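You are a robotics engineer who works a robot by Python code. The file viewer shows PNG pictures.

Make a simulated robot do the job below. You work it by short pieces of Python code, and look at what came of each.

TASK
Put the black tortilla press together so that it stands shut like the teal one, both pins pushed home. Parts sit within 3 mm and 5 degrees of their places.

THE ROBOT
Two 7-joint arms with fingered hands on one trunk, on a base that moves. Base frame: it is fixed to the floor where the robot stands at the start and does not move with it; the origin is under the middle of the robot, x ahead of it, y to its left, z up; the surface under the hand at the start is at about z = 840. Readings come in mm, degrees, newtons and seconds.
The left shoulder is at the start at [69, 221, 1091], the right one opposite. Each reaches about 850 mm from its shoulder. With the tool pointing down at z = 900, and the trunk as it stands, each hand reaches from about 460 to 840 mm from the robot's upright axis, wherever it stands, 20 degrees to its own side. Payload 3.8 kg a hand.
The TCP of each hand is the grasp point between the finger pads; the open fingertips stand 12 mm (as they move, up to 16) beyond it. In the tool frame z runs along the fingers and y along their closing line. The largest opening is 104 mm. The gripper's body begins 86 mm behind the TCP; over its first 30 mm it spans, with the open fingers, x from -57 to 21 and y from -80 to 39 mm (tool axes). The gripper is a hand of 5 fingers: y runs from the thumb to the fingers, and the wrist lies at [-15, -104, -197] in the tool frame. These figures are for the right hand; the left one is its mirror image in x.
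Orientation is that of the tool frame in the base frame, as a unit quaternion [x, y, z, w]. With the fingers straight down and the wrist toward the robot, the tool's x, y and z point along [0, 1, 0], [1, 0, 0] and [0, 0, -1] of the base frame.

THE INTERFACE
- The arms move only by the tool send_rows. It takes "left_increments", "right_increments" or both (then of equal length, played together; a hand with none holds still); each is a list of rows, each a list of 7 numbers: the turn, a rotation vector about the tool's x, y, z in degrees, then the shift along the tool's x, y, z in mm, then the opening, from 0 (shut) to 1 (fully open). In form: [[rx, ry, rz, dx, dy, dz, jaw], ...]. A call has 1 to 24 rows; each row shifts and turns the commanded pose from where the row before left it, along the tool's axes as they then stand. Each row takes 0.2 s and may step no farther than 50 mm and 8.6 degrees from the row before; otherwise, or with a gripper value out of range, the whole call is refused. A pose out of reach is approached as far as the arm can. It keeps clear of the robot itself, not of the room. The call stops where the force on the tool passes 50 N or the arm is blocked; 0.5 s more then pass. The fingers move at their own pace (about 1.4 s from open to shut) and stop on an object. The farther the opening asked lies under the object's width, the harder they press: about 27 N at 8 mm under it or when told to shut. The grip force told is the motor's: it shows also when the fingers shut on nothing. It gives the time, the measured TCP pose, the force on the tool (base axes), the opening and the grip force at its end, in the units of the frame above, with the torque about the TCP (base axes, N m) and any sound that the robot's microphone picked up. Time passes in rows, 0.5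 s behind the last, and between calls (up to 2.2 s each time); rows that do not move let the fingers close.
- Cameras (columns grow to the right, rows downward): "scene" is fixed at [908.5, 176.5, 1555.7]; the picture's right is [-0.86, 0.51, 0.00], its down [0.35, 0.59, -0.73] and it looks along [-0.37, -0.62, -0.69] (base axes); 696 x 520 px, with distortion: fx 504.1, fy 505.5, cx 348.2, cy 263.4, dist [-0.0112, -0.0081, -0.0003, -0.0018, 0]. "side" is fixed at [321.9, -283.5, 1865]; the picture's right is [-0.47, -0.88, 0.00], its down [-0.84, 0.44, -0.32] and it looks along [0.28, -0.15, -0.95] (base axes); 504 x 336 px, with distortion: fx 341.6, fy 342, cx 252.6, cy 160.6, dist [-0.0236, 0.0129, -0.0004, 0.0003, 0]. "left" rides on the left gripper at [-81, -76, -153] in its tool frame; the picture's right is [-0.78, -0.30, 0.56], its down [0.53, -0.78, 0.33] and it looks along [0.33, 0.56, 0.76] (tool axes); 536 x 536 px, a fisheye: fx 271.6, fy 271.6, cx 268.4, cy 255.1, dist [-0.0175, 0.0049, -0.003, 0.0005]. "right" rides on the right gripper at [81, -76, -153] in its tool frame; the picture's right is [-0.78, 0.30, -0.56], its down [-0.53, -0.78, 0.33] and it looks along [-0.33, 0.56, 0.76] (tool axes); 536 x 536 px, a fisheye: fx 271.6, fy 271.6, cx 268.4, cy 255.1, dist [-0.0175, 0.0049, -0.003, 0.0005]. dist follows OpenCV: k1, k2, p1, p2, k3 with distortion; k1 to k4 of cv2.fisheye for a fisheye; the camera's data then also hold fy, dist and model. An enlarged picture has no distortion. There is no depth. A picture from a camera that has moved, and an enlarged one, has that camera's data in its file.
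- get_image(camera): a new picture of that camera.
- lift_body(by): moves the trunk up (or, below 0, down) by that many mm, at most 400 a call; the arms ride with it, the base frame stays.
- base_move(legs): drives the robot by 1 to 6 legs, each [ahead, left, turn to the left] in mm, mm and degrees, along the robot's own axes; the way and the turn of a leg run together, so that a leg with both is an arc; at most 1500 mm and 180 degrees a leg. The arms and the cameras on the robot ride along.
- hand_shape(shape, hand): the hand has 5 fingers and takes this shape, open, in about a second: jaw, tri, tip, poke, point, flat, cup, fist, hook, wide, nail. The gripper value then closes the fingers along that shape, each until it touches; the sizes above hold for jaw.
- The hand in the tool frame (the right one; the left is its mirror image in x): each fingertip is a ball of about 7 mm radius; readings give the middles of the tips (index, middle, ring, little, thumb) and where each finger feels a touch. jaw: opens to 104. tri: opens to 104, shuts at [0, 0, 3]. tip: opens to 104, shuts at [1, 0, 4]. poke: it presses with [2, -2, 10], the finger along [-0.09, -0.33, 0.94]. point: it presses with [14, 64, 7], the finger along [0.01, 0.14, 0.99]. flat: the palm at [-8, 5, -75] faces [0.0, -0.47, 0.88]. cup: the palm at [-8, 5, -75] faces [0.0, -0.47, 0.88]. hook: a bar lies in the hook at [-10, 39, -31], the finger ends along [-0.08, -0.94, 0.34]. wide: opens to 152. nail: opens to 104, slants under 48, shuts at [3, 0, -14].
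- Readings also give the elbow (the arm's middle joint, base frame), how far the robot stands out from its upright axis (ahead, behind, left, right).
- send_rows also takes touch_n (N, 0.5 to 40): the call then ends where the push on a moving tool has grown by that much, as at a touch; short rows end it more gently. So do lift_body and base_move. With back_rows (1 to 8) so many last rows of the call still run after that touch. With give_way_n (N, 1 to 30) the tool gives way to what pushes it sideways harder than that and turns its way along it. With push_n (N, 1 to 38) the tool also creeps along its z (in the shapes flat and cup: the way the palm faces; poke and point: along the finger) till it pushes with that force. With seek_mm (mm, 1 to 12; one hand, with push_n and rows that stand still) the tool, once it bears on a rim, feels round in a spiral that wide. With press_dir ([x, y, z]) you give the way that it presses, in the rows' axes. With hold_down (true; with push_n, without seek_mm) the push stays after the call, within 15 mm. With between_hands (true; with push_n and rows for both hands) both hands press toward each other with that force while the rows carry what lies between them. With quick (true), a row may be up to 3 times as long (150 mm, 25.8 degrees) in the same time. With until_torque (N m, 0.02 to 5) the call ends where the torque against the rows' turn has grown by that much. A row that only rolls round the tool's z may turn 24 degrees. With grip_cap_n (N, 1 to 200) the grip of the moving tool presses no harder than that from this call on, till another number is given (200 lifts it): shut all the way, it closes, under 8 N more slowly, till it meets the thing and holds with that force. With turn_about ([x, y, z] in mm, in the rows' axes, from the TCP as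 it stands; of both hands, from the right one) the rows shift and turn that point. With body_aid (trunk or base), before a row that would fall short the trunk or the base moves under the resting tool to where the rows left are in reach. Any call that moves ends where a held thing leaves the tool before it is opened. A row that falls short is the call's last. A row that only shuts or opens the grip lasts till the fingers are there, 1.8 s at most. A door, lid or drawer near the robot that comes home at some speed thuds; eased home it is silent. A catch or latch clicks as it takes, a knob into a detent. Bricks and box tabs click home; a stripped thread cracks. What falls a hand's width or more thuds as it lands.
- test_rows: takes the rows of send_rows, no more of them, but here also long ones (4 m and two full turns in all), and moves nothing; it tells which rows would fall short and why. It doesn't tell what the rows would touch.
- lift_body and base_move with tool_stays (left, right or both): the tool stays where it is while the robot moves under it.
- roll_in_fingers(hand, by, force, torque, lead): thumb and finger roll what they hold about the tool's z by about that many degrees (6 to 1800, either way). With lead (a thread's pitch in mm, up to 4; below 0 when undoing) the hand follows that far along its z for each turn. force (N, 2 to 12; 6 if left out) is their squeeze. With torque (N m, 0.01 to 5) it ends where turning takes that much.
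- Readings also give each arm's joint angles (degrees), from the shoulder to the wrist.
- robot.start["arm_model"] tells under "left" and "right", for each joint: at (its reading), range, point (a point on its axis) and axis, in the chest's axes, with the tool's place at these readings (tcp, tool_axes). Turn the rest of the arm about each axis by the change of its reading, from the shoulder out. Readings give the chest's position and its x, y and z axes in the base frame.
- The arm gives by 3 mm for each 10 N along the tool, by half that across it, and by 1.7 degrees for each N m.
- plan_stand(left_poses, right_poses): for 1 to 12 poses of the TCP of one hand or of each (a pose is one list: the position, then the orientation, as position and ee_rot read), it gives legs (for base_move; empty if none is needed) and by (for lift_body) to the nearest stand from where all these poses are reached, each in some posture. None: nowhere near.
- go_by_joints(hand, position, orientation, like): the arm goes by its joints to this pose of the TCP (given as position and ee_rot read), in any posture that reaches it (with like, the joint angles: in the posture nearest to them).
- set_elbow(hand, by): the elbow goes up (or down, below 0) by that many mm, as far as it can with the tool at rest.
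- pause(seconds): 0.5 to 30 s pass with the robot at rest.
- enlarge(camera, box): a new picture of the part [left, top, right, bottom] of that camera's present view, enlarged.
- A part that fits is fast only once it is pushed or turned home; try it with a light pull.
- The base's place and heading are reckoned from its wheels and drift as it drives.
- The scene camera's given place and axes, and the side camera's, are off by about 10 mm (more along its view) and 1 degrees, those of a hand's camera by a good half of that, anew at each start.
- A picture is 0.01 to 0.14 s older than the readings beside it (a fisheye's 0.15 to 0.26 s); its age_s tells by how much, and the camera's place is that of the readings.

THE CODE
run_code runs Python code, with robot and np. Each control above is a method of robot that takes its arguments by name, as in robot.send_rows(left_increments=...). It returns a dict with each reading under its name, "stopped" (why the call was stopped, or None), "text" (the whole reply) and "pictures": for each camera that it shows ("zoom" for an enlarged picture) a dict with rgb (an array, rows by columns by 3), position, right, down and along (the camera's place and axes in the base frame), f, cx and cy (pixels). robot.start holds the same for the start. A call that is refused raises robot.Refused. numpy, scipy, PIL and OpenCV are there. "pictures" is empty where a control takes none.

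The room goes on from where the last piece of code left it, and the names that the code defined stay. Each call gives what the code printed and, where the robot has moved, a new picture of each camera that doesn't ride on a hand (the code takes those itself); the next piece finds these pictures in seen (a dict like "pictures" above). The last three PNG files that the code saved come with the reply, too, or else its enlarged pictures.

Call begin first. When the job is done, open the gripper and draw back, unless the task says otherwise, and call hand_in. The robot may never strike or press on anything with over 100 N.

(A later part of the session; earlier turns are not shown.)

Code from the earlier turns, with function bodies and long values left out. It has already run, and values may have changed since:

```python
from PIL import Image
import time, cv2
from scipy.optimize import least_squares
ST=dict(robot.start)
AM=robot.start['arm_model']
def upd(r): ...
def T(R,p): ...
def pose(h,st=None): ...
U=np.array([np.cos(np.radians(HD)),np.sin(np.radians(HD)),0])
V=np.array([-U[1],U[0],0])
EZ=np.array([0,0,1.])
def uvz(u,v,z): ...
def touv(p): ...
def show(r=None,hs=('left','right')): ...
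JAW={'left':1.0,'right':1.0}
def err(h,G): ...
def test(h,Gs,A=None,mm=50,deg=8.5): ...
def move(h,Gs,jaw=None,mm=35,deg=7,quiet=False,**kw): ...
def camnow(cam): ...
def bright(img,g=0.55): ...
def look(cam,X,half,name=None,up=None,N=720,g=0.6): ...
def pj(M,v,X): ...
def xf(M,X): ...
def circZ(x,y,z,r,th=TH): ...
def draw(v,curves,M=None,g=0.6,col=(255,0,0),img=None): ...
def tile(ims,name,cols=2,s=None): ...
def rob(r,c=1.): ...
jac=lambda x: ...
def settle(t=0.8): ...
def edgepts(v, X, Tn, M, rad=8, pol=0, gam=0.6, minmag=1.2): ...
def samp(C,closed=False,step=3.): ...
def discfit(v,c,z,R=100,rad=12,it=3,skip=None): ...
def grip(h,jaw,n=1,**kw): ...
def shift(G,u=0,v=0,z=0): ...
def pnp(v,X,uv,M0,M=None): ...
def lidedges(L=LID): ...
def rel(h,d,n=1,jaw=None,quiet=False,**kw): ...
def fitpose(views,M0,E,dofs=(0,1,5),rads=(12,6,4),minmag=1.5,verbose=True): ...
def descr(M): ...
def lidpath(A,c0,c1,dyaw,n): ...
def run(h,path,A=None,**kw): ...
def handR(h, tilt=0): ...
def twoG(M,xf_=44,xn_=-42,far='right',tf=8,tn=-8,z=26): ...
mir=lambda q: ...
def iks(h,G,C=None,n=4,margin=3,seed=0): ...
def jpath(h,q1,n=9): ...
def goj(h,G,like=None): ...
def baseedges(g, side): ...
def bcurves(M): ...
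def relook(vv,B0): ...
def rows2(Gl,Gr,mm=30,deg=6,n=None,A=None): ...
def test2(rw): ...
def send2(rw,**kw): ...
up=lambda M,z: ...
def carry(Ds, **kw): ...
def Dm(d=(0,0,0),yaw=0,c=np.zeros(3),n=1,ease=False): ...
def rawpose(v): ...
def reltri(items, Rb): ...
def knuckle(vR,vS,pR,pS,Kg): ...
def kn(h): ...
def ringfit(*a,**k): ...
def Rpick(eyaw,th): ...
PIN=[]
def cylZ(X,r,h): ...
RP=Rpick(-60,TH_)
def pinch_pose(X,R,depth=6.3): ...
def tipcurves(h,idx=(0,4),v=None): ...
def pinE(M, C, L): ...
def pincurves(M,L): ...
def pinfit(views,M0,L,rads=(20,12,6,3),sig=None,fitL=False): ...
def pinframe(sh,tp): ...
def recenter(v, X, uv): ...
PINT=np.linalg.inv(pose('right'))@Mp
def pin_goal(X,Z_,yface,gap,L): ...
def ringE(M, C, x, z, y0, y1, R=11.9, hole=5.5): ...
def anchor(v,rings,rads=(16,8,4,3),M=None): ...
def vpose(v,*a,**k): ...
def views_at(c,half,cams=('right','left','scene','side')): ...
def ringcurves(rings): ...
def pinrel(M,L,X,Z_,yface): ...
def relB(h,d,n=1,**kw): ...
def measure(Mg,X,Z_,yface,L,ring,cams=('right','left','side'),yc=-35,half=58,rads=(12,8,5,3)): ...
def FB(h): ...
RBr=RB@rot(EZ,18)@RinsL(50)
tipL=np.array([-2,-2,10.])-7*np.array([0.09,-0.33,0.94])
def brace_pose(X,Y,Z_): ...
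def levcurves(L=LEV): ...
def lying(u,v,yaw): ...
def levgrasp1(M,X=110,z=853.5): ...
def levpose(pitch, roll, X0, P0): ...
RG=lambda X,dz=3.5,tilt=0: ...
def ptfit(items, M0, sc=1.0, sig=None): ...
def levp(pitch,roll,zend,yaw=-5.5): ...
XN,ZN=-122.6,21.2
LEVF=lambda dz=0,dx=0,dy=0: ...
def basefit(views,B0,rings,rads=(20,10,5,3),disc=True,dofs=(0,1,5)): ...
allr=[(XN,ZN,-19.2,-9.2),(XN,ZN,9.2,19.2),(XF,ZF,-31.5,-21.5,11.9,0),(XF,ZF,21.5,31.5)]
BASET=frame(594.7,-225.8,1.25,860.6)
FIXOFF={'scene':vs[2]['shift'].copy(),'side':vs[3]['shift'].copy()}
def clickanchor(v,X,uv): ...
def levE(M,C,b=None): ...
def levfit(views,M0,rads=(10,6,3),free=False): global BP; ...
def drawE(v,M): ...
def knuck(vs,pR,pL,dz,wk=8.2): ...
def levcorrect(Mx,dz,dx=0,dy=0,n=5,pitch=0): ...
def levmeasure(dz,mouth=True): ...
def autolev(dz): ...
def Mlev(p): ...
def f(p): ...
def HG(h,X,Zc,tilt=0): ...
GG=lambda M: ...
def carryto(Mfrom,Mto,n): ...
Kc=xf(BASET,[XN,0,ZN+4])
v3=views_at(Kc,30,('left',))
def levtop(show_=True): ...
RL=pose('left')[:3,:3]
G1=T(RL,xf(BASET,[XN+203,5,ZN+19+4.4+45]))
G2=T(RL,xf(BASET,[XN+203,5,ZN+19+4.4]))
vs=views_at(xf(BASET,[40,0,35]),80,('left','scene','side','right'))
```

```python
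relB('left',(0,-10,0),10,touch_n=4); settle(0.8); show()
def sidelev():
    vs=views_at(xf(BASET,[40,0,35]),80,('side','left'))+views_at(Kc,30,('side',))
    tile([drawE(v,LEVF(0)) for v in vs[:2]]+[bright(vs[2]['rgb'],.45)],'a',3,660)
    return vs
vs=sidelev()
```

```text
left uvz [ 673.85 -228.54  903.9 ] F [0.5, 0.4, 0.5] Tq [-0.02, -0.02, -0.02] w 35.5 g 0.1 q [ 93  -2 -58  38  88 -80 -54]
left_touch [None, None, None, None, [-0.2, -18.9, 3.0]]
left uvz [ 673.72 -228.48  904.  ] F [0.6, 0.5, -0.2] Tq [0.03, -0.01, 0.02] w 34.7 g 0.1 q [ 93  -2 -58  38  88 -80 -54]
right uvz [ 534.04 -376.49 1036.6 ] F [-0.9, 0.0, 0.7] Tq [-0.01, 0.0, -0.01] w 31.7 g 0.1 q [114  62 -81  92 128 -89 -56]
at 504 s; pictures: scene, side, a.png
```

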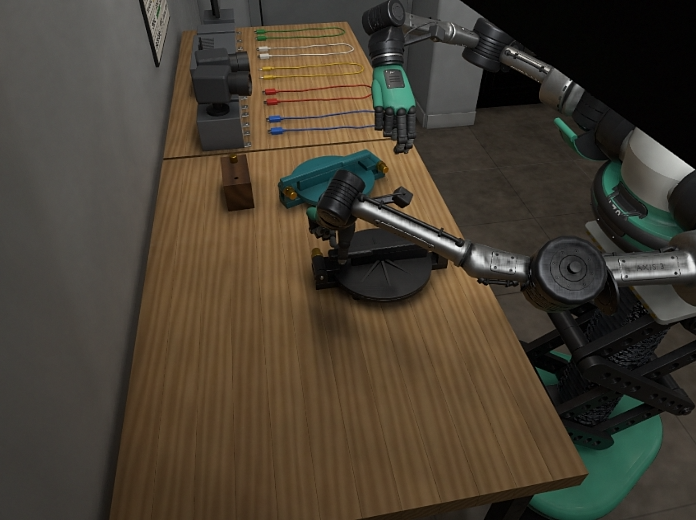

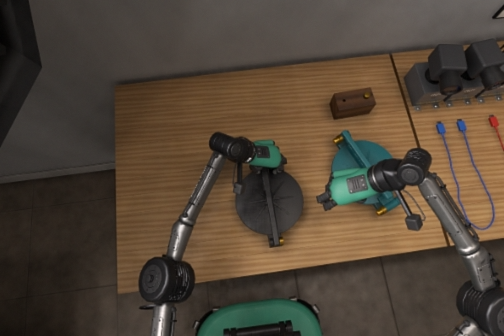

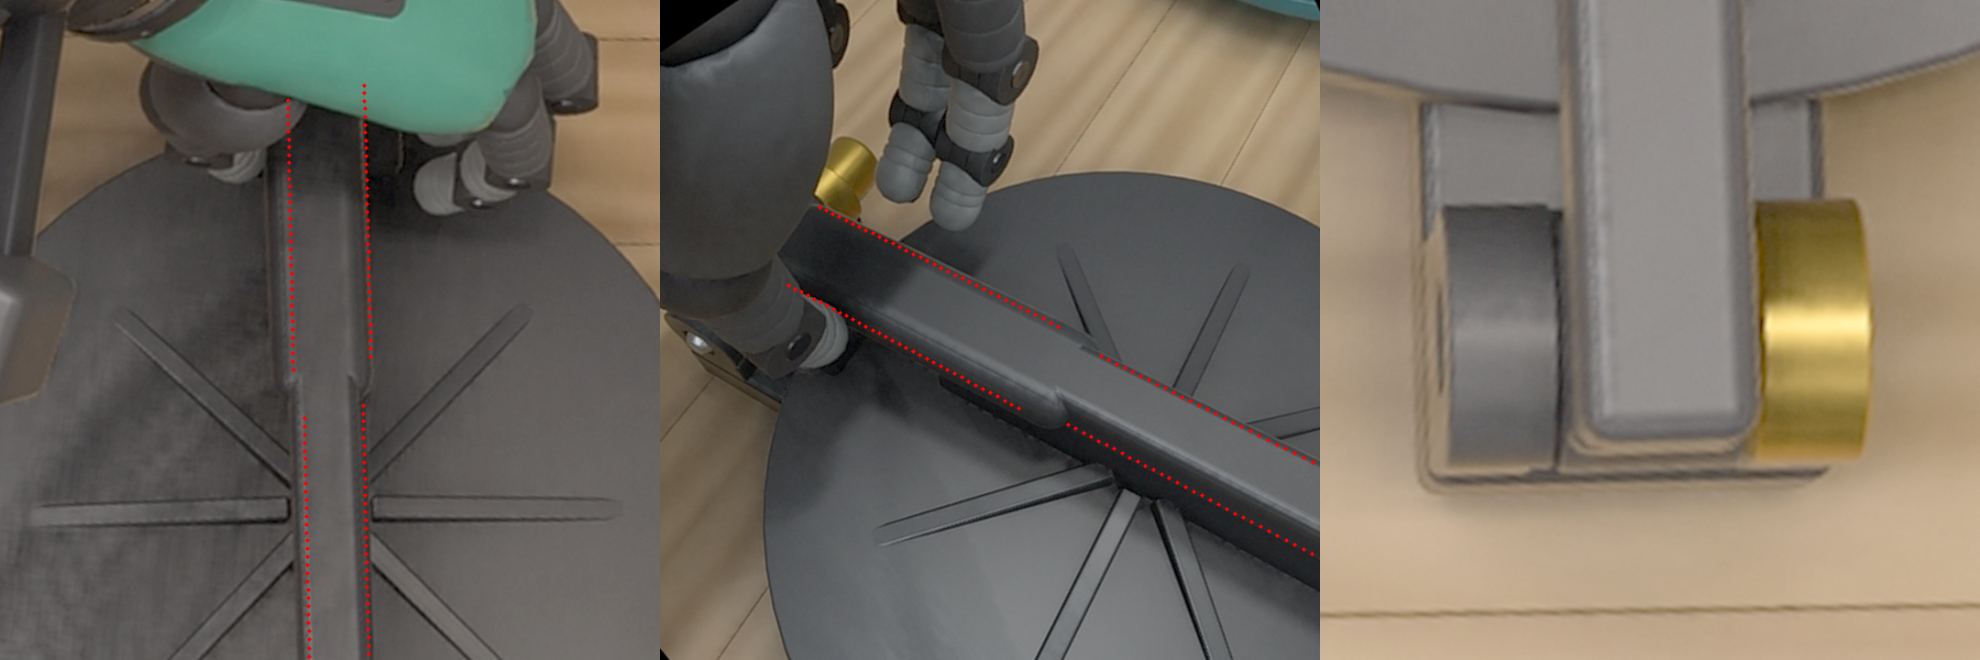

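```python
relB('left',(0,-2.6,0),4,touch_n=4); settle(0.6); show()
relB('left',(0,5,0),2,quiet=True)
rel('left',(0,0,40),4,quiet=True)
move('left',[T(RL,uvz(575,-299,1000))]); settle(0.8)
Bn,v=levtop()
v3=views_at(Kc,30,('left','side'))
tile([bright(v['rgb'],0.45) for v in v3],'b',2,600)
```

```text
left uvz [ 674.72 -230.24  905.1 ] F [0.1, 0.5, 0.1] Tq [0.0, 0.01, -0.01] w 34.1 g 0.0 q [ 94  -2 -61  38  91 -78 -55]
left_touch [None, None, None, None, [-0.3, -18.3, 2.8]]
left uvz [ 674.65 -230.05  905.  ] F [0.5, 1.0, 0.2] Tq [0.0, -0.03, -0.01] w 33.7 g 0.1 q [ 94  -2 -61  38  91 -78 -55]
right uvz [ 534.  -376.4 1036.6] F [-0.1, 0.1, 0.7] Tq [0.01, -0.01, 0.02] w 31.7 g 0.0 q [114  62 -81  92 128 -89 -56]
left uvz [ 576.16 -299.25  999.3 ] F [-0.1, 0.0, -0.1] Tq [-0.01, 0.02, -0.01] w 33.9 g 0.2 q [ 98   2 -62  65  91 -80 -28]
   err [-1.16  0.25  0.7 ] 0.12
base uvz [ 593.53 -226.81  860.6 ] yaw 0.84 pitch 0.00 roll 0.00 inl 230 314
at 510 s; pictures: scene, side, a.png, b.png
```

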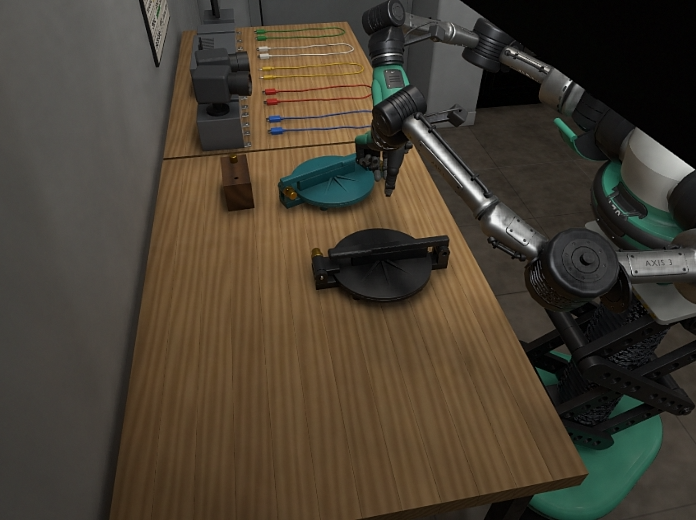

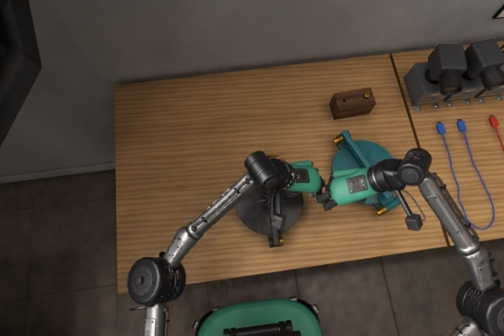

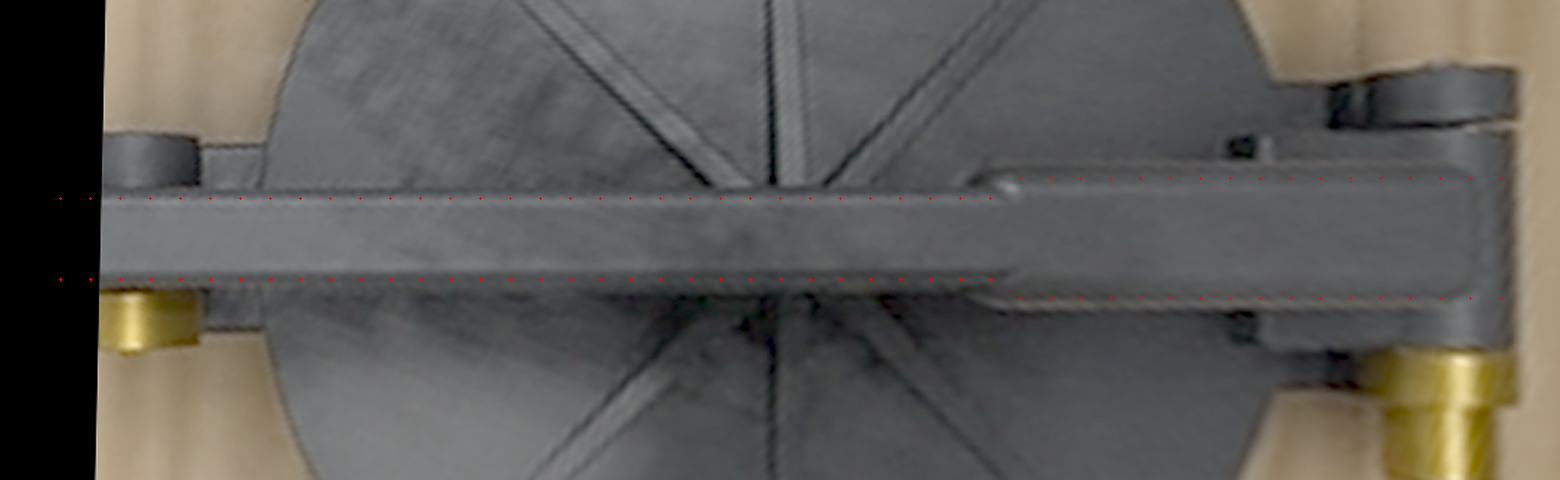

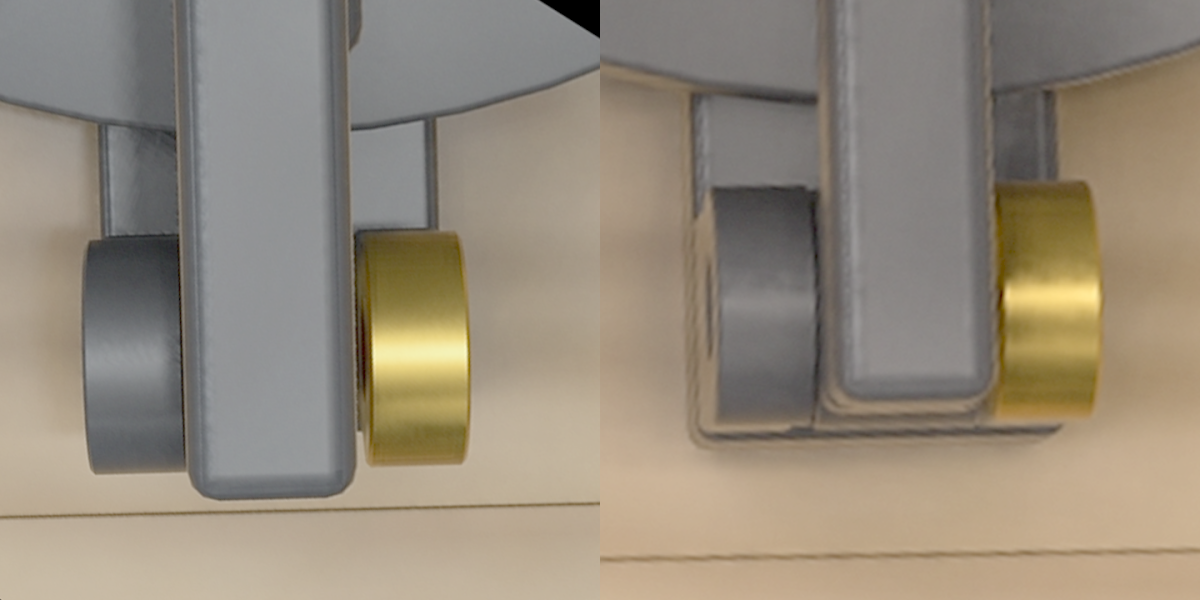

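```python
rel('left',(0,160,20),6); settle(0.5)
print(RBr.T@np.array([U,V,EZ]).T, tipL)
print('PINT',PINT)
print('RP',RP.T@np.array([U,V,EZ]).T)
GP2=pinch_pose(PIN[1]+uvz(2.5,0,0),RP)
print(touv(GP2[:3,3]))
test('right',[up(GP2,90),GP2,up(GP2,90)])
test('left',[up(brace_pose(XN,60,ZN-12),60),brace_pose(XN,60,ZN-12),brace_pose(XN,19,ZN-12)])
```

```text
left uvz [ 575.32 -137.08 1021.2 ] F [0.3, -0.2, -1.3] Tq [0.0, 0.0, 0.0] w 33.9 g 0.0 q [ 93  26 -54  84  98 -89 -31]
[[-0.24  0.73 -0.64]
 [ 0.95  0.32  0.  ]
 [ 0.2  -0.61 -0.77]] [-2.63  0.31  3.42]
PINT [[ 0.02  0.71  0.71  6.95]
 [ 1.   -0.03 -0.    0.19]
 [ 0.02  0.71 -0.71 10.06]
 [ 0.    0.    0.    1.  ]]
RP [[-0.33  0.58 -0.74]
 [ 0.87  0.5   0.  ]
 [ 0.37 -0.64 -0.67]]
[ 868.55 -564.9   921.24]
right 13 rows: every row is in reach
left 17 rows: every row is in reach
at 512 s; pictures: scene, side
```

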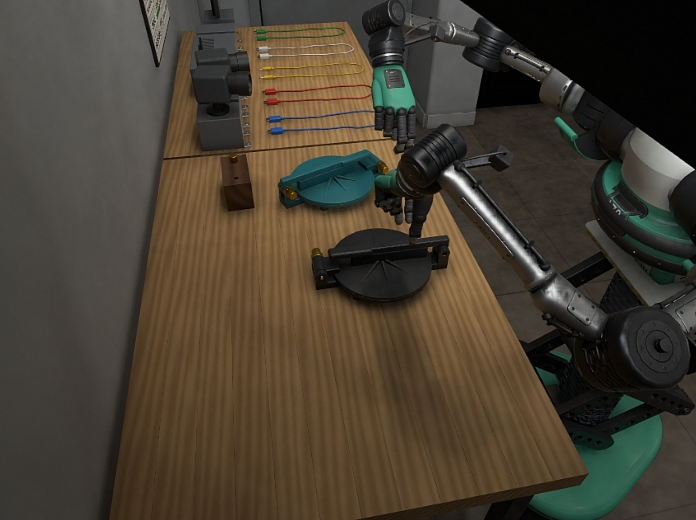

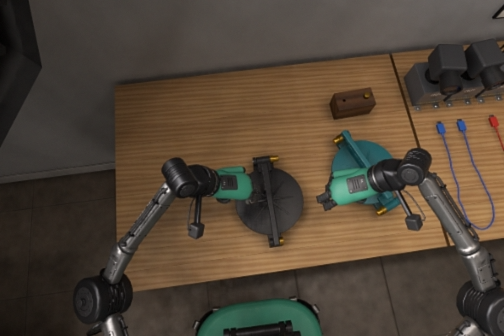

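```python
Gi=pin_goal(XN,ZN,-19.2,10,40); Gh=pin_goal(XN,ZN,-19.2,-40,40)
print(touv(Gi[:3,3]),touv(Gh[:3,3]))
test('right',[up(Gi,80),Gi,Gh])
for G in(Gi,Gh):
    for o in iks('right',G)[:4]: print(o[0],o[1],touv(o[2]))
    print()
for o in iks('left',brace_pose(XN,25,ZN-12))[:4]: print(o[0],o[1],touv(o[2]))
print()
for o in iks('right',GP2)[:4]: print(o[0],o[1],touv(o[2]))
print(AM['right']['range'])
print(touv(ST['right_elbow']),touv(ST['left_elbow']))
```

```text
[ 473.41 -309.68  884.01] [ 472.32 -259.69  884.01]
right 15 rows: every row is in reach
6.0 [ 92.  95. -95. 138.  76. -23.  62.] [ 118.18 -661.83 1083.  ]
6.0 [ 33.  97. -38. 138.  75. -18.  66.] [ 127.3  -660.45 1113.  ]
6.0 [ 112.   95. -115.  138.   76.  -25.   61.] [ 115.95 -661.62 1075.  ]
6.0 [ 39.  96. -45. 138.  76. -19.  65.] [ 126.36 -660.81 1108.  ]

4.0 [  95.   86. -100.  140.   54.  -27.   87.] [ 160.39 -657.33 1077.  ]
4.0 [ 38.  84. -41. 140.  56. -31.  81.] [ 153.71 -656.69 1053.  ]
4.0 [ 110.   86. -115.  140.   53.  -26.   88.] [ 162.62 -657.54 1082.  ]
4.0 [ 42.  85. -45. 140.  56. -30.  82.] [ 155.01 -657.27 1055.  ]

7.0 [ 52.  32. -66. 137.   9. -88. 111.] [294.43 203.65 894.  ]
7.0 [ 47.  30. -62. 137.   7. -88. 107.] [280.58 195.09 877.  ]
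7.0 [ 84.  37. -91. 137.  20. -82. 135.] [ 354.14  226.69 1009.  ]
7.0 [ 54.  32. -67. 137.   9. -88. 113.] [298.73 206.38 899.  ]

32.0 [102.  30. -96.  34.  66. -33. -27.] [ 380.84 -489.73 1082.  ]
32.0 [ 91.  28. -62.  34.  43. -40. -35.] [ 380.9  -484.35 1051.  ]
32.0 [ 107.   29. -111.   34.   78.  -30.  -25.] [ 382.56 -485.86 1097.  ]
32.0 [ 92.  29. -65.  34.  46. -39. -34.] [ 381.26 -485.28 1054.  ]
[[-66.0, 170.0], [-23.0, 147.0], [-147.0, 147.0], [2.0, 144.0], [-164.0, 164.0], [-115.0, 115.0], [-172.0, 172.0]]
[ 269.09 -614.85 1125.1 ] [ 390.02  176.76 1061.9 ]
at 512 s; pictures: scene, side
```

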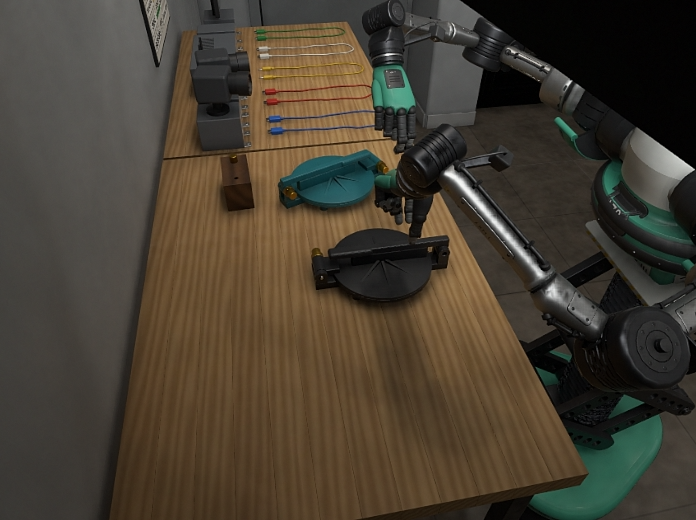

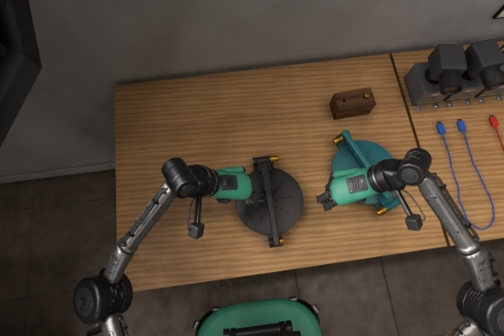

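```python
upd(robot.hand_shape(shape='tip',hand='right')); JAW['right']=0.33
move('right',[up(GP2,70)],jaw=0.33); settle(0.8); print(touv(ST['right_elbow']))
X=PIN[1]+uvz(2.5,0,0)
vs=views_at(X-EZ*10,35,('right','scene','side'))
def headcurves(X): return [circZ(X[0],X[1],X[2]-0.7,9),circZ(X[0],X[1],X[2]-15,9)]
tile([draw(v,headcurves(X)) for v in vs],'a',3,640)
```

```text
right uvz [ 866.98 -564.86  989.9 ] F [0.4, 1.4, -0.6] Tq [0.02, 0.0, -0.04] w 30.4 g 0.1 q [106  29 -89  32  67 -41 -34]
   err [ 1.58 -0.03  1.34] 0.59
[ 380.84 -489.2  1107.8 ]
at 516 s; pictures: scene, side, a.png
```

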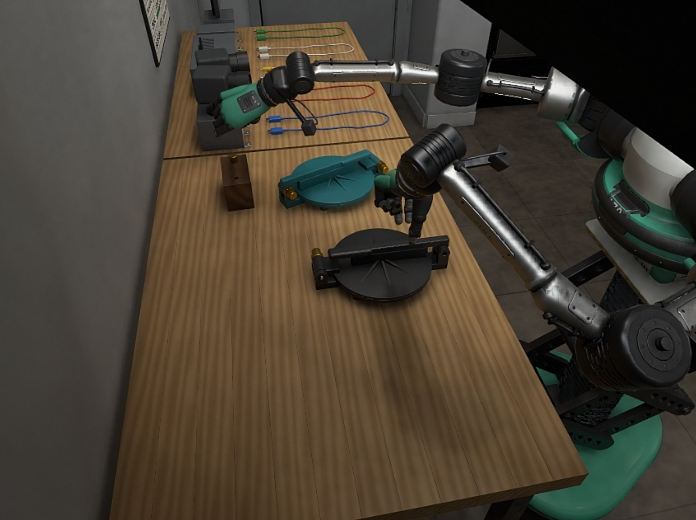

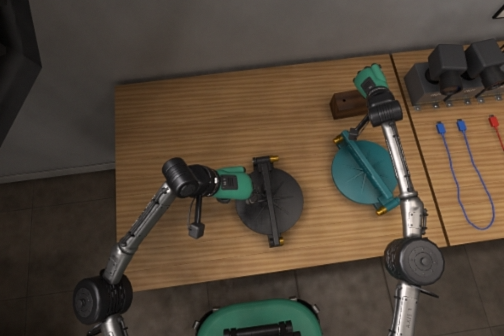

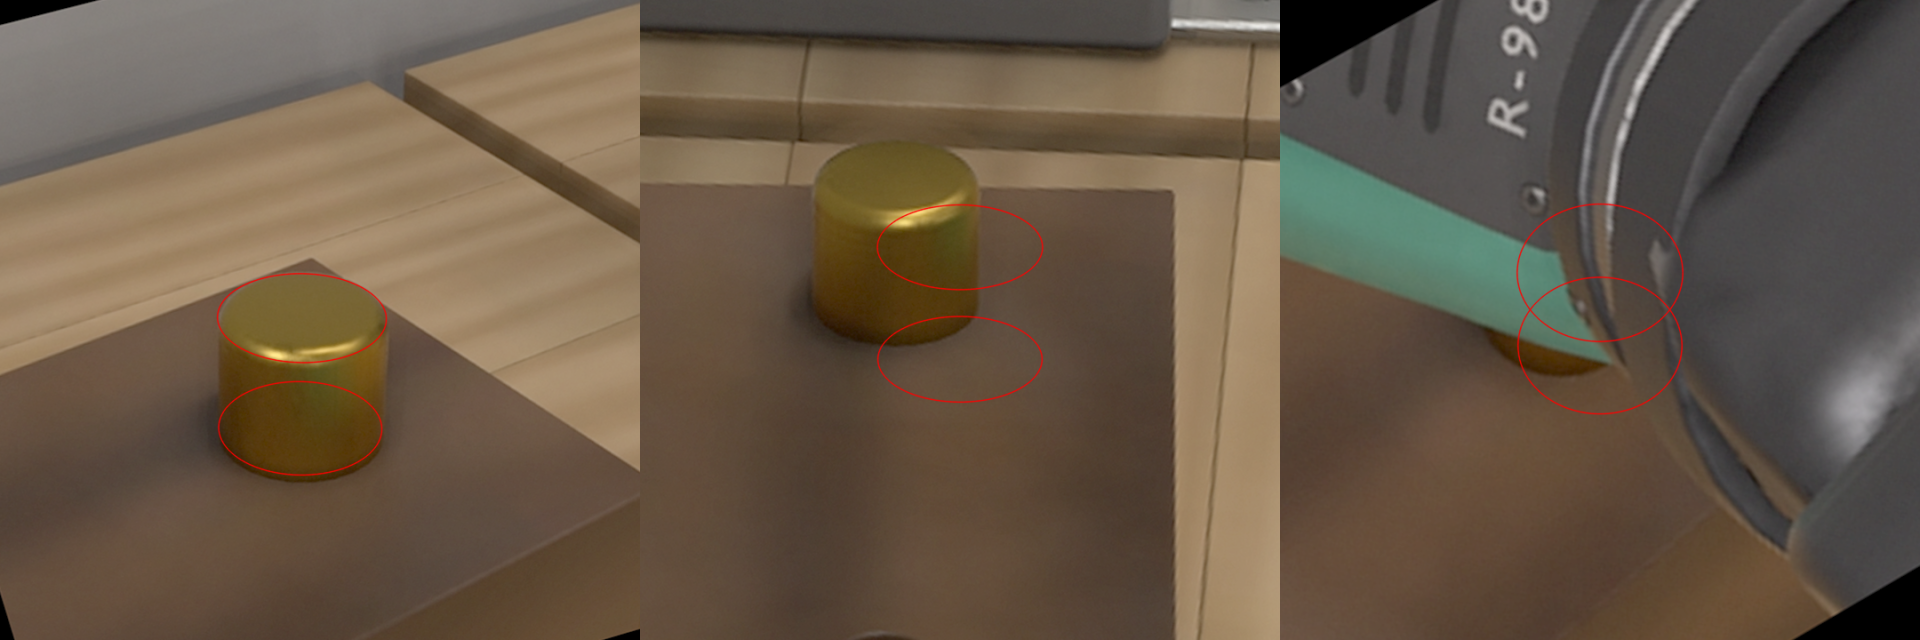

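```python
vA=vs[0]
move('right',[up(GP2,25)],mm=15,touch_n=4); settle(0.8)
vB=views_at(X-EZ*7,28,('right',))[0]
def headE(X,C):
    c=C[:3,3]-X;a=np.arctan2(c[1],c[0]);E=[]
    for sg in(1,-1):
        b=a+sg*np.arccos(9/np.hypot(*c[:2]));E.append(samp([X+[9*np.cos(b),9*np.sin(b),-3],X+[9*np.cos(b),9*np.sin(b),-14]],False,1))
    t=np.linspace(a-1.3,a+1.3,20)
    E.append(samp(np.c_[9*np.cos(t),9*np.sin(t),-15+0*t]+X,False,1)); E.append(samp(np.c_[-8.5*np.cos(t),-8.5*np.sin(t),-0.4+0*t]+X,False,1))
    return np.vstack([e[0] for e in E]),np.vstack([e[1] for e in E])
def headfit(views,X0,zsig=1.0):
    X=X0.copy()
    for rad in(14,8,4):
        obs=[]
        for v in views:
            C=vpose(v);P_,Tn=headE(X,C);q,n,ok=edgepts(v,P_,Tn,C,rad,minmag=1.);obs.append((v,C,q[ok],n[ok],P_[ok]))
        o=least_squares(lambda d:np.concatenate([rob(((pj(C,v,P_+d)-q)*n).sum(1),rad/3)/10 for v,C,q,n,P_ in obs]+[[(X[2]+d[2]-X0[2])/zsig]]),np.zeros(3));X=X+o.x
    return X
for vv in([vA],[vB],[vA,vB]): print(touv(headfit(vv,X)))
X2=headfit([vA,vB],X)
tile([draw(v,headcurves(X2)) for v in(vA,vB)],'a',2,700)
print(ST['right_fingertips'])
```

```text
right uvz [ 868.51 -565.23  948.6 ] F [-0.4, -0.2, -0.7] Tq [0.01, 0.02, 0.0] w 30.4 g 0.1 q [105  30 -96  34  68 -36 -29]
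   err [ 0.04  0.34 -2.36] 0.14
[ 868.81 -566.76  924.89]
[ 869.85 -567.84  924.86]
[ 869.7  -567.68  924.96]
[[0.5, 23.5, 3.6], [-9.4, -4.5, -47.3], [-24.9, -6.8, -54.9], [-37.0, -7.9, -61.8], [0.3, -25.6, 3.1]]
at 519 s; pictures: scene, side, a.png
```

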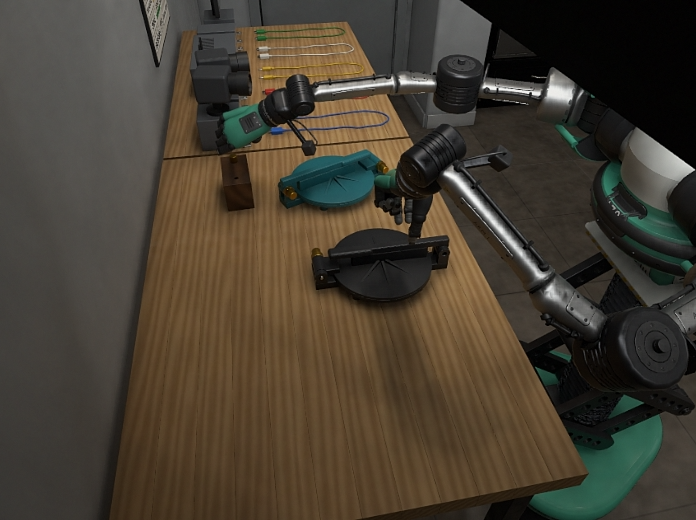

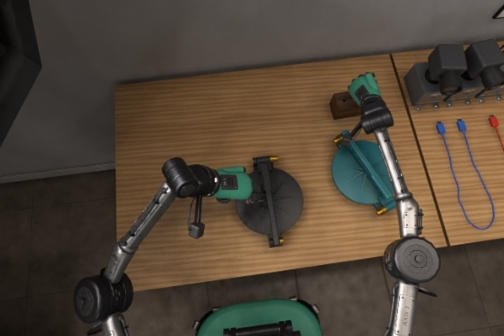

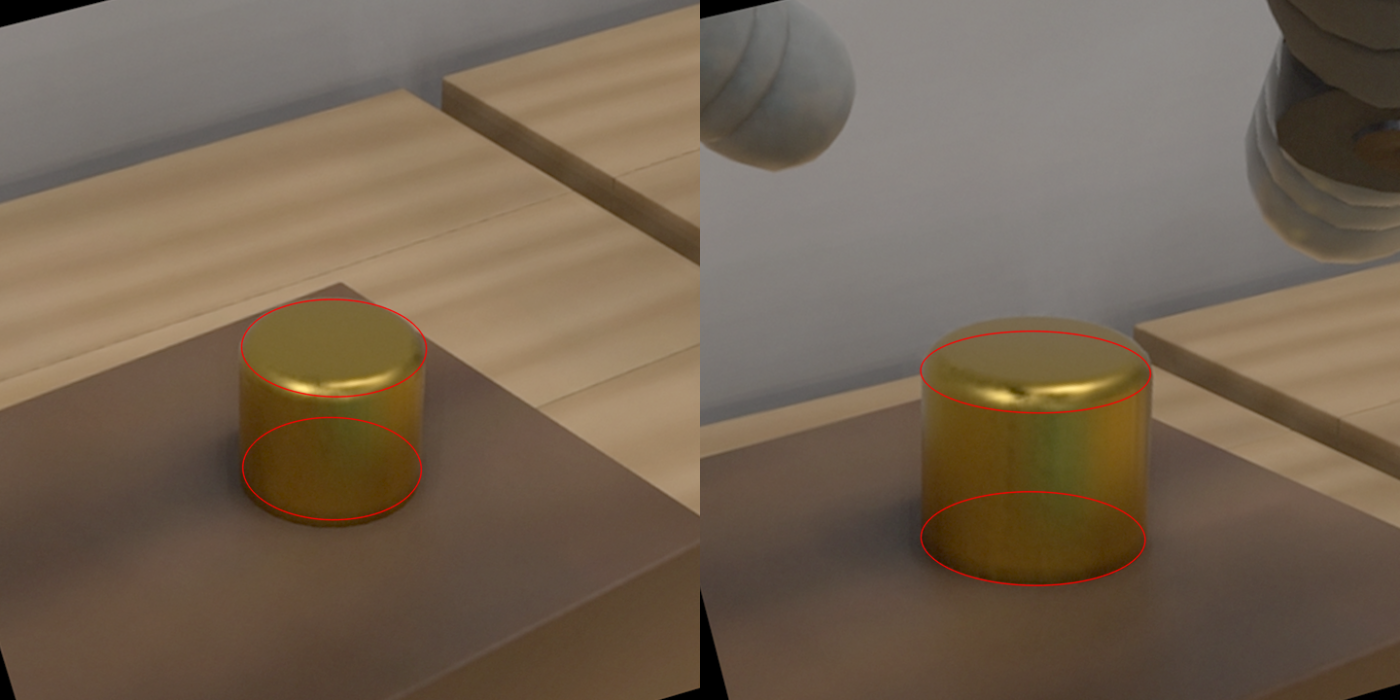

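```python
X2=uvz(869.5,-567.4,925.0);GP2=pinch_pose(X2,RP)
move('right',[GP2],mm=5,touch_n=3); settle(0.8); show(hs=('right',)); print(err('right',GP2))
vC=views_at(X2-EZ*7,30,('right','scene'))
Xc=headfit(vC[:1],X2); print(touv(Xc), 'in tool', xf(np.linalg.inv(pose('right')),Xc-EZ*6.3))
tile([draw(vC[0],headcurves(Xc)),bright(vC[1]['rgb'],.6)],'a',2,700)
```

```text
right uvz [ 868.99 -565.37  920.7 ] F [0.6, -0.4, -0.9] Tq [-0.02, -0.05, 0.01] w 30.4 g 0.0 q [102  30 -96  34  66 -34 -27]
   err [-0.98  0.55  0.68] 0.14
right uvz [ 868.98 -565.05  921.  ] F [0.5, 0.7, 0.3] Tq [-0.02, -0.01, -0.02] w 30.4 g 0.0 q [102  30 -96  34  66 -34 -27]
(array([-0.97,  0.23,  0.38]), np.float64(0.14))
[ 868.4  -567.45  924.87] in tool [ 0.61 -1.69  2.96]
at 522 s; pictures: scene, side, a.png
```

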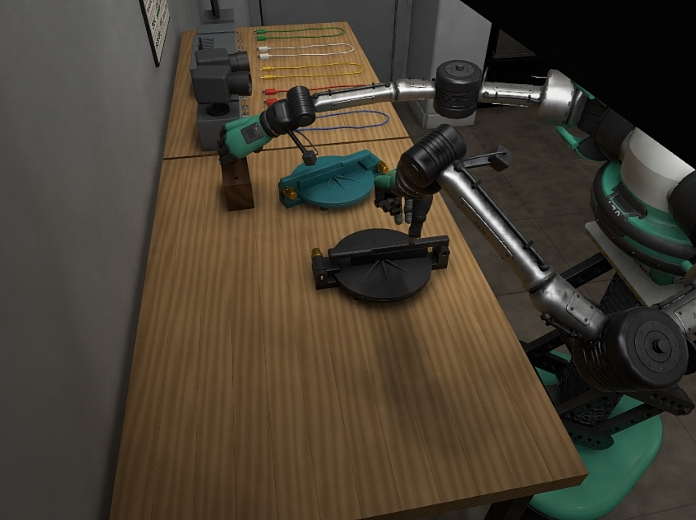

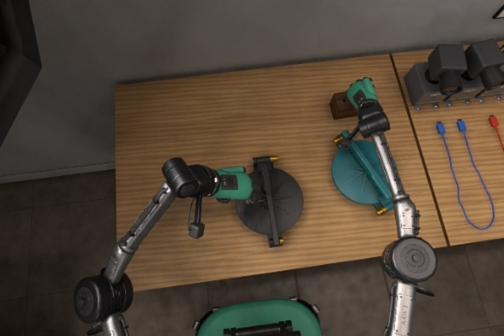

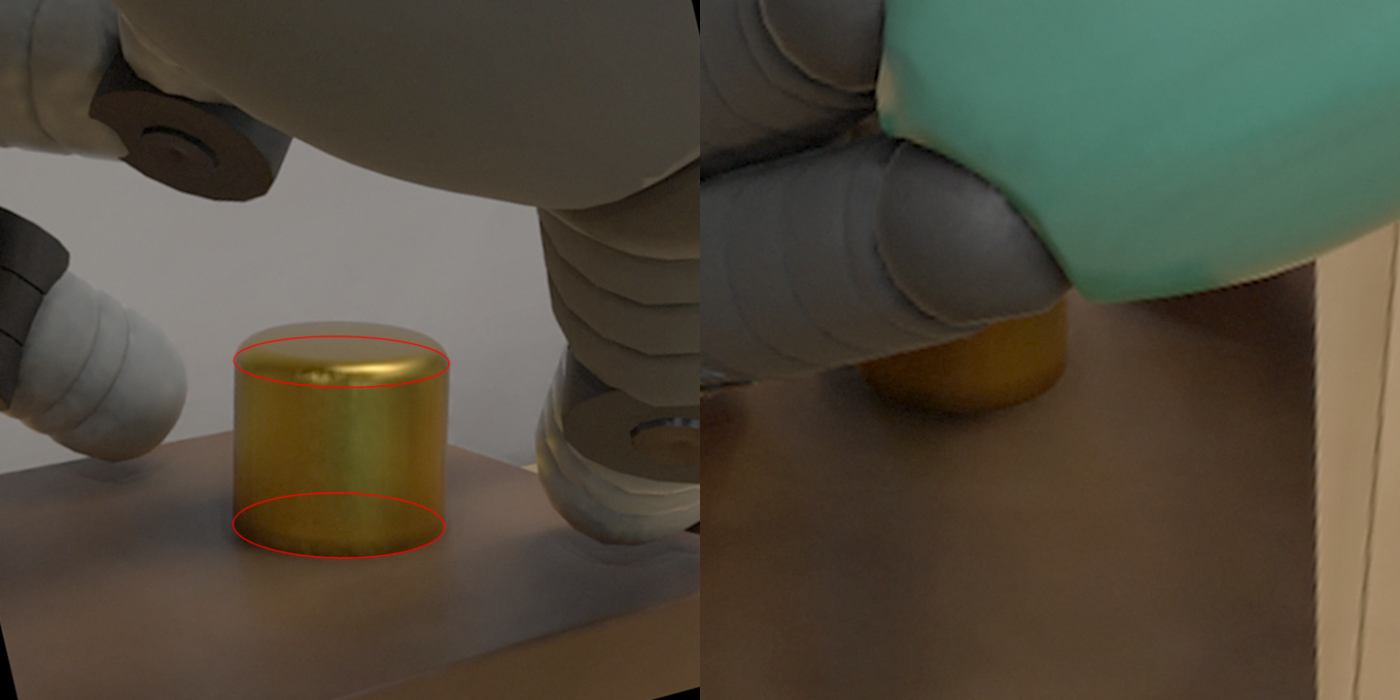

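```python
grip('right',0.0,1,grip_cap_n=200); settle(0.6); show(hs=('right',))
r=rel('right',(0,0,12),4,touch_n=8); settle(0.5); show(hs=('right',))
v=views_at(X2+EZ*0,40,('right',))[0]; tile([bright(v['rgb'],.6)],'a',1,700)
```

```text
right uvz [ 869.01 -565.69  921.  ] F [-0.5, -1.4, 0.1] Tq [-0.01, -0.06, -0.01] w 8.3 g 26.8 q [102  30 -96  34  66 -34 -27]
right_touch [[2.2, 6.8, 2.7], None, None, None, [1.0, -9.0, 2.1]]
   tips [[0.6, 11.1, 4.0], [-8.8, -3.6, -51.4], [-25.2, -6.8, -59.6], [-35.8, -7.1, -65.2], [-0.1, -12.5, 3.2]]
right uvz [ 868.88 -565.63  921.  ] F [-0.1, -1.4, 1.3] Tq [0.0, -0.05, 0.01] w 7.9 g 26.8 q [102  30 -96  34  66 -34 -27]
right uvz [ 868.42 -565.27  932.7 ] F [0.7, -1.0, 0.1] Tq [-0.01, -0.04, 0.02] w 7.9 g 27.1 q [103  31 -96  35  66 -35 -27]
right_touch [[2.5, 8.1, 3.2], None, None, None, [1.9, -9.0, 1.7]]
right uvz [ 868.46 -565.36  933.  ] F [-1.2, 0.3, -0.1] Tq [0.0, -0.04, -0.01] w 7.9 g 27.2 q [103  31 -96  35  66 -34 -27]
at 525 s; pictures: scene, side, a.png
```

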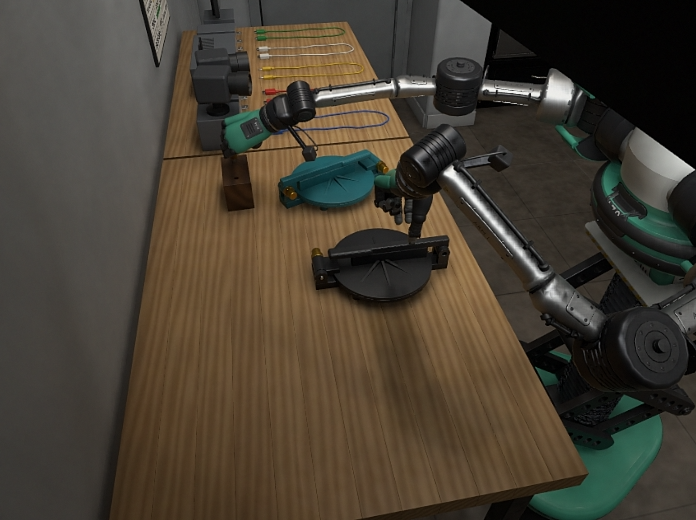

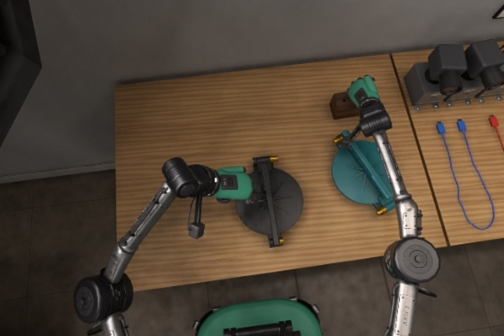

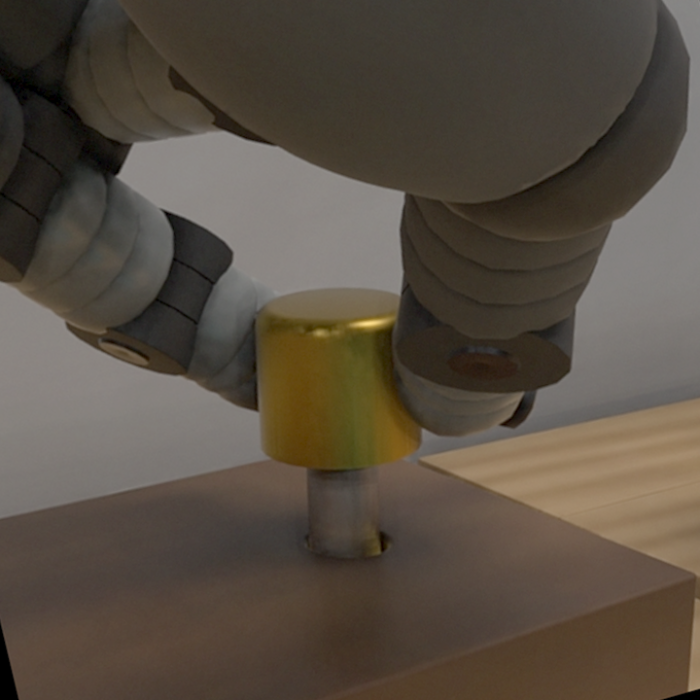

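```python
r=rel('right',(0,0,36),8,touch_n=5); r=rel('right',(0,0,35),4); settle(0.8); show(hs=('right',))
Mg=pose('right')@PINT
vs=views_at(xf(Mg,[0,12,0]),45,('right','scene'))
tile([draw(vs[0],pincurves(Mg,40)),bright(vs[1]['rgb'],.6)],'a',2,700)
```

```text
right uvz [ 868.03 -565.1   969.8 ] F [0.4, -0.4, -0.4] Tq [-0.03, 0.04, -0.02] w 7.9 g 27.0 q [106  31 -94  35  67 -38 -30]
right_touch [[1.8, 8.3, 3.1], None, None, None, [1.2, -8.5, 2.0]]
right uvz [ 868.46 -565.36 1004.4 ] F [-0.5, 0.4, -0.5] Tq [-0.01, -0.01, -0.03] w 7.9 g 26.8 q [109  29 -92  33  69 -41 -34]
right_touch [[1.3, 7.4, 2.7], None, None, None, [1.9, -9.4, 2.6]]
right uvz [ 868.56 -565.64 1004.1 ] F [-0.6, -0.1, -0.4] Tq [-0.03, 0.05, 0.02] w 8.0 g 27.2 q [109  30 -92  33  69 -41 -34]
at 529 s; pictures: scene, side, a.png
```

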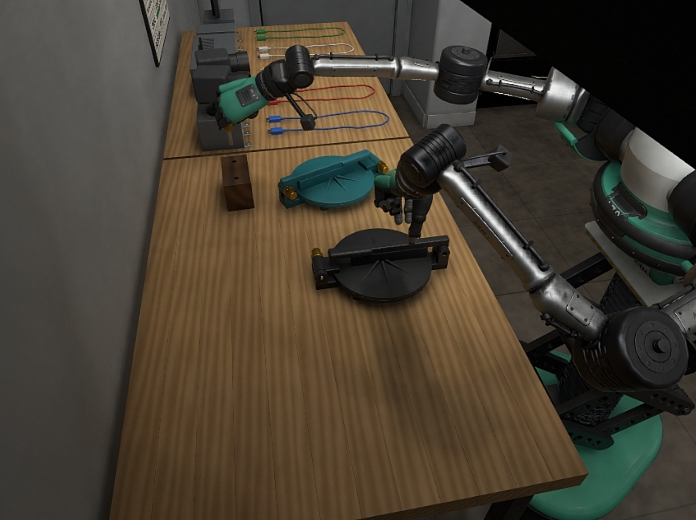

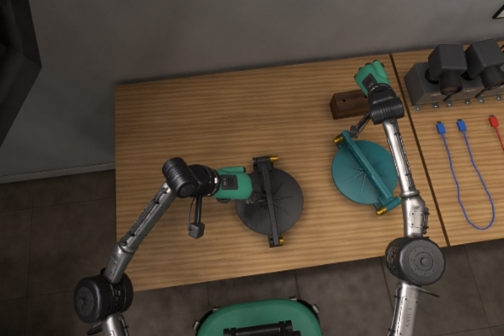

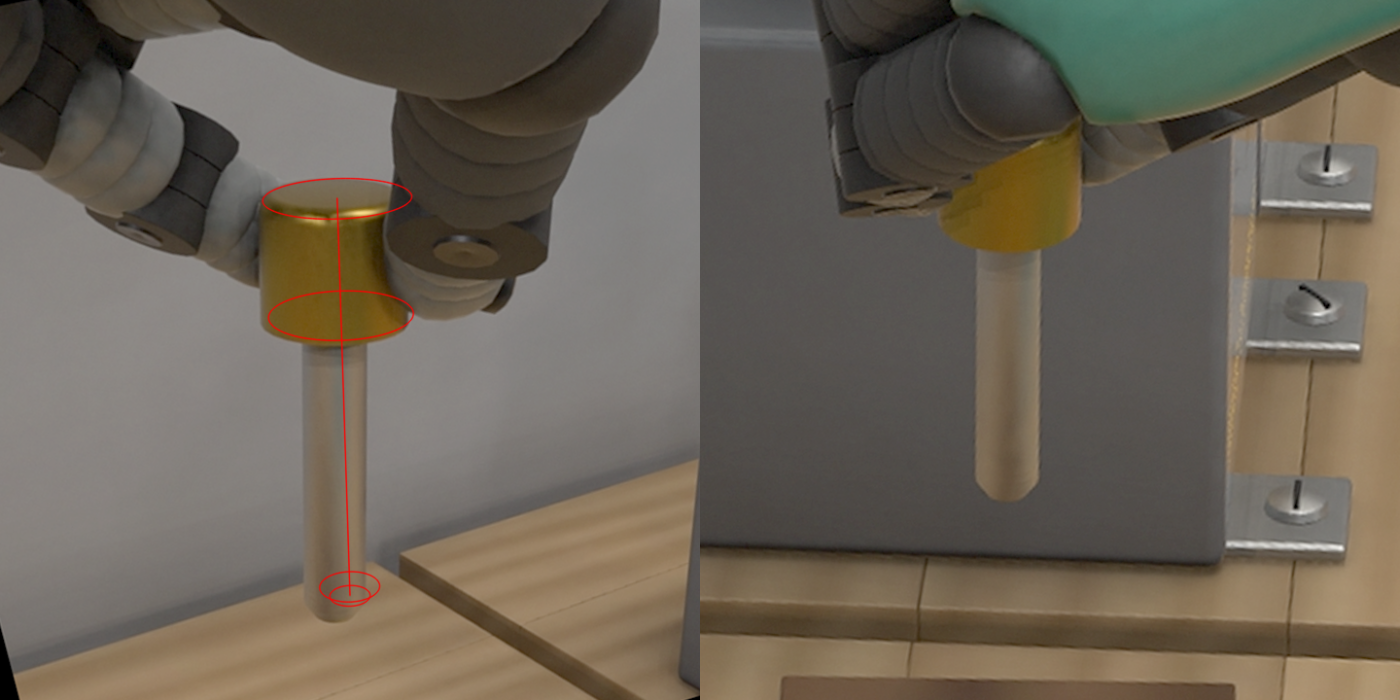

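```python
Gm=up(pin_goal(XN+100,ZN,-19.2,45,40.5),125)
ok=test('right',[up(pose('right'),20),Gm])
if ok:
    move('right',[up(pose('right'),20),Gm],mm=30,deg=6); settle(0.5); print(touv(ST['right_elbow']))
print({k:ST[k] for k in ST if 'base' in k or 'stands' in k or 'chest' in k})
```

```text
right 13 rows: every row is in reach
right uvz [ 575.16 -343.05 1011.4 ] F [0.3, 0.1, 0.1] Tq [-0.02, 0.05, 0.01] w 7.8 g 27.3 q [102  81 -80 116 103 -44  48]
right_touch [[1.2, 7.8, 3.4], None, None, None, [0.9, -9.3, 1.0]]
   err [-0.99  0.06 -2.39] 0.54
[ 185.65 -652.52 1092.8 ]
{'stands out': [595.0, 373.0, 405.0, 572.0], 'chest position': [18.3, -165.2, 1094.8], 'chest axes': [[0.9101, -0.3556, -0.2125], [0.364, 0.9314, 0.0001], [0.1979, -0.0774, 0.9772]]}
at 534 s; pictures: scene, side
```

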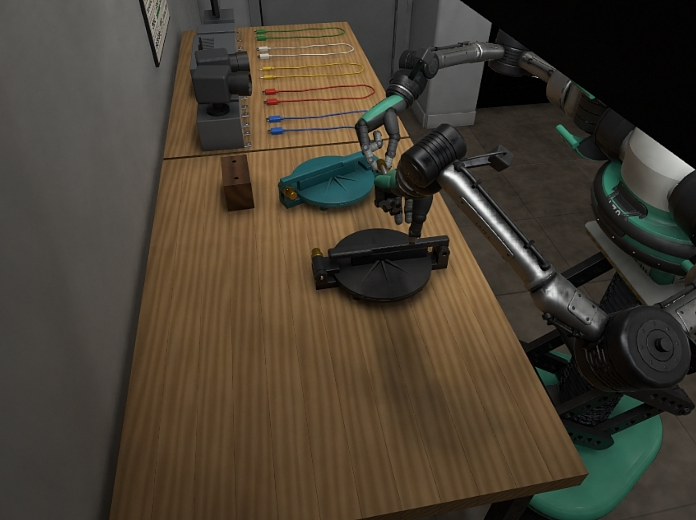

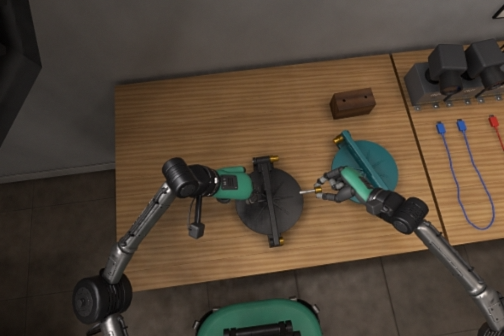

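```python
r=upd(robot.base_move(legs=[[-100,0,0]])); show(r); settle(1.0)
BOLD=BASET.copy(); FIXOLD={k:v.copy() for k,v in FIXOFF.items()}
vl=look('left',xf(BASET,[-20,0,10]),150,N=900); vr=look('right',xf(BASET,[-60,0,10]),110,N=900)
Bl=basefit([vl],BASET,allr); Br_=basefit([vr],BASET,allr); B2=basefit([vl,vr],BASET,allr)
BASET=B2
tile([draw(v,ringcurves(allr)+[xf(BASET,circZ(0,0,6.5,99.7))]) for v in(vl,vr)],'a',2,800)
```

```text
left uvz [ 478.68 -138.57 1019.7 ] F [0.2, 0.5, -0.1] Tq [0.0, -0.02, -0.01] w 33.9 g 0.0 q [ 94  26 -55  84  98 -89 -31]
right uvz [ 478.07 -343.1  1010.8 ] F [0.1, 0.3, -0.6] Tq [-0.07, -0.01, 0.01] w 7.8 g 27.0 q [102  81 -80 116 104 -44  48]
right_touch [[0.1, 8.7, 3.4], None, None, None, [1.2, -9.4, 2.1]]
base uvz [ 595.8 -224.8  860.6] yaw 1.65 pitch 0.00 roll 0.00 inl 154 225
base uvz [ 592.9 -228.5  860.6] yaw 0.28 pitch 0.00 roll 0.00 inl 128 184
base uvz [ 594.29 -226.19  860.6 ] yaw 1.04 pitch 0.00 roll 0.00 inl 200 333
at 537 s; pictures: scene, side, a.png
```

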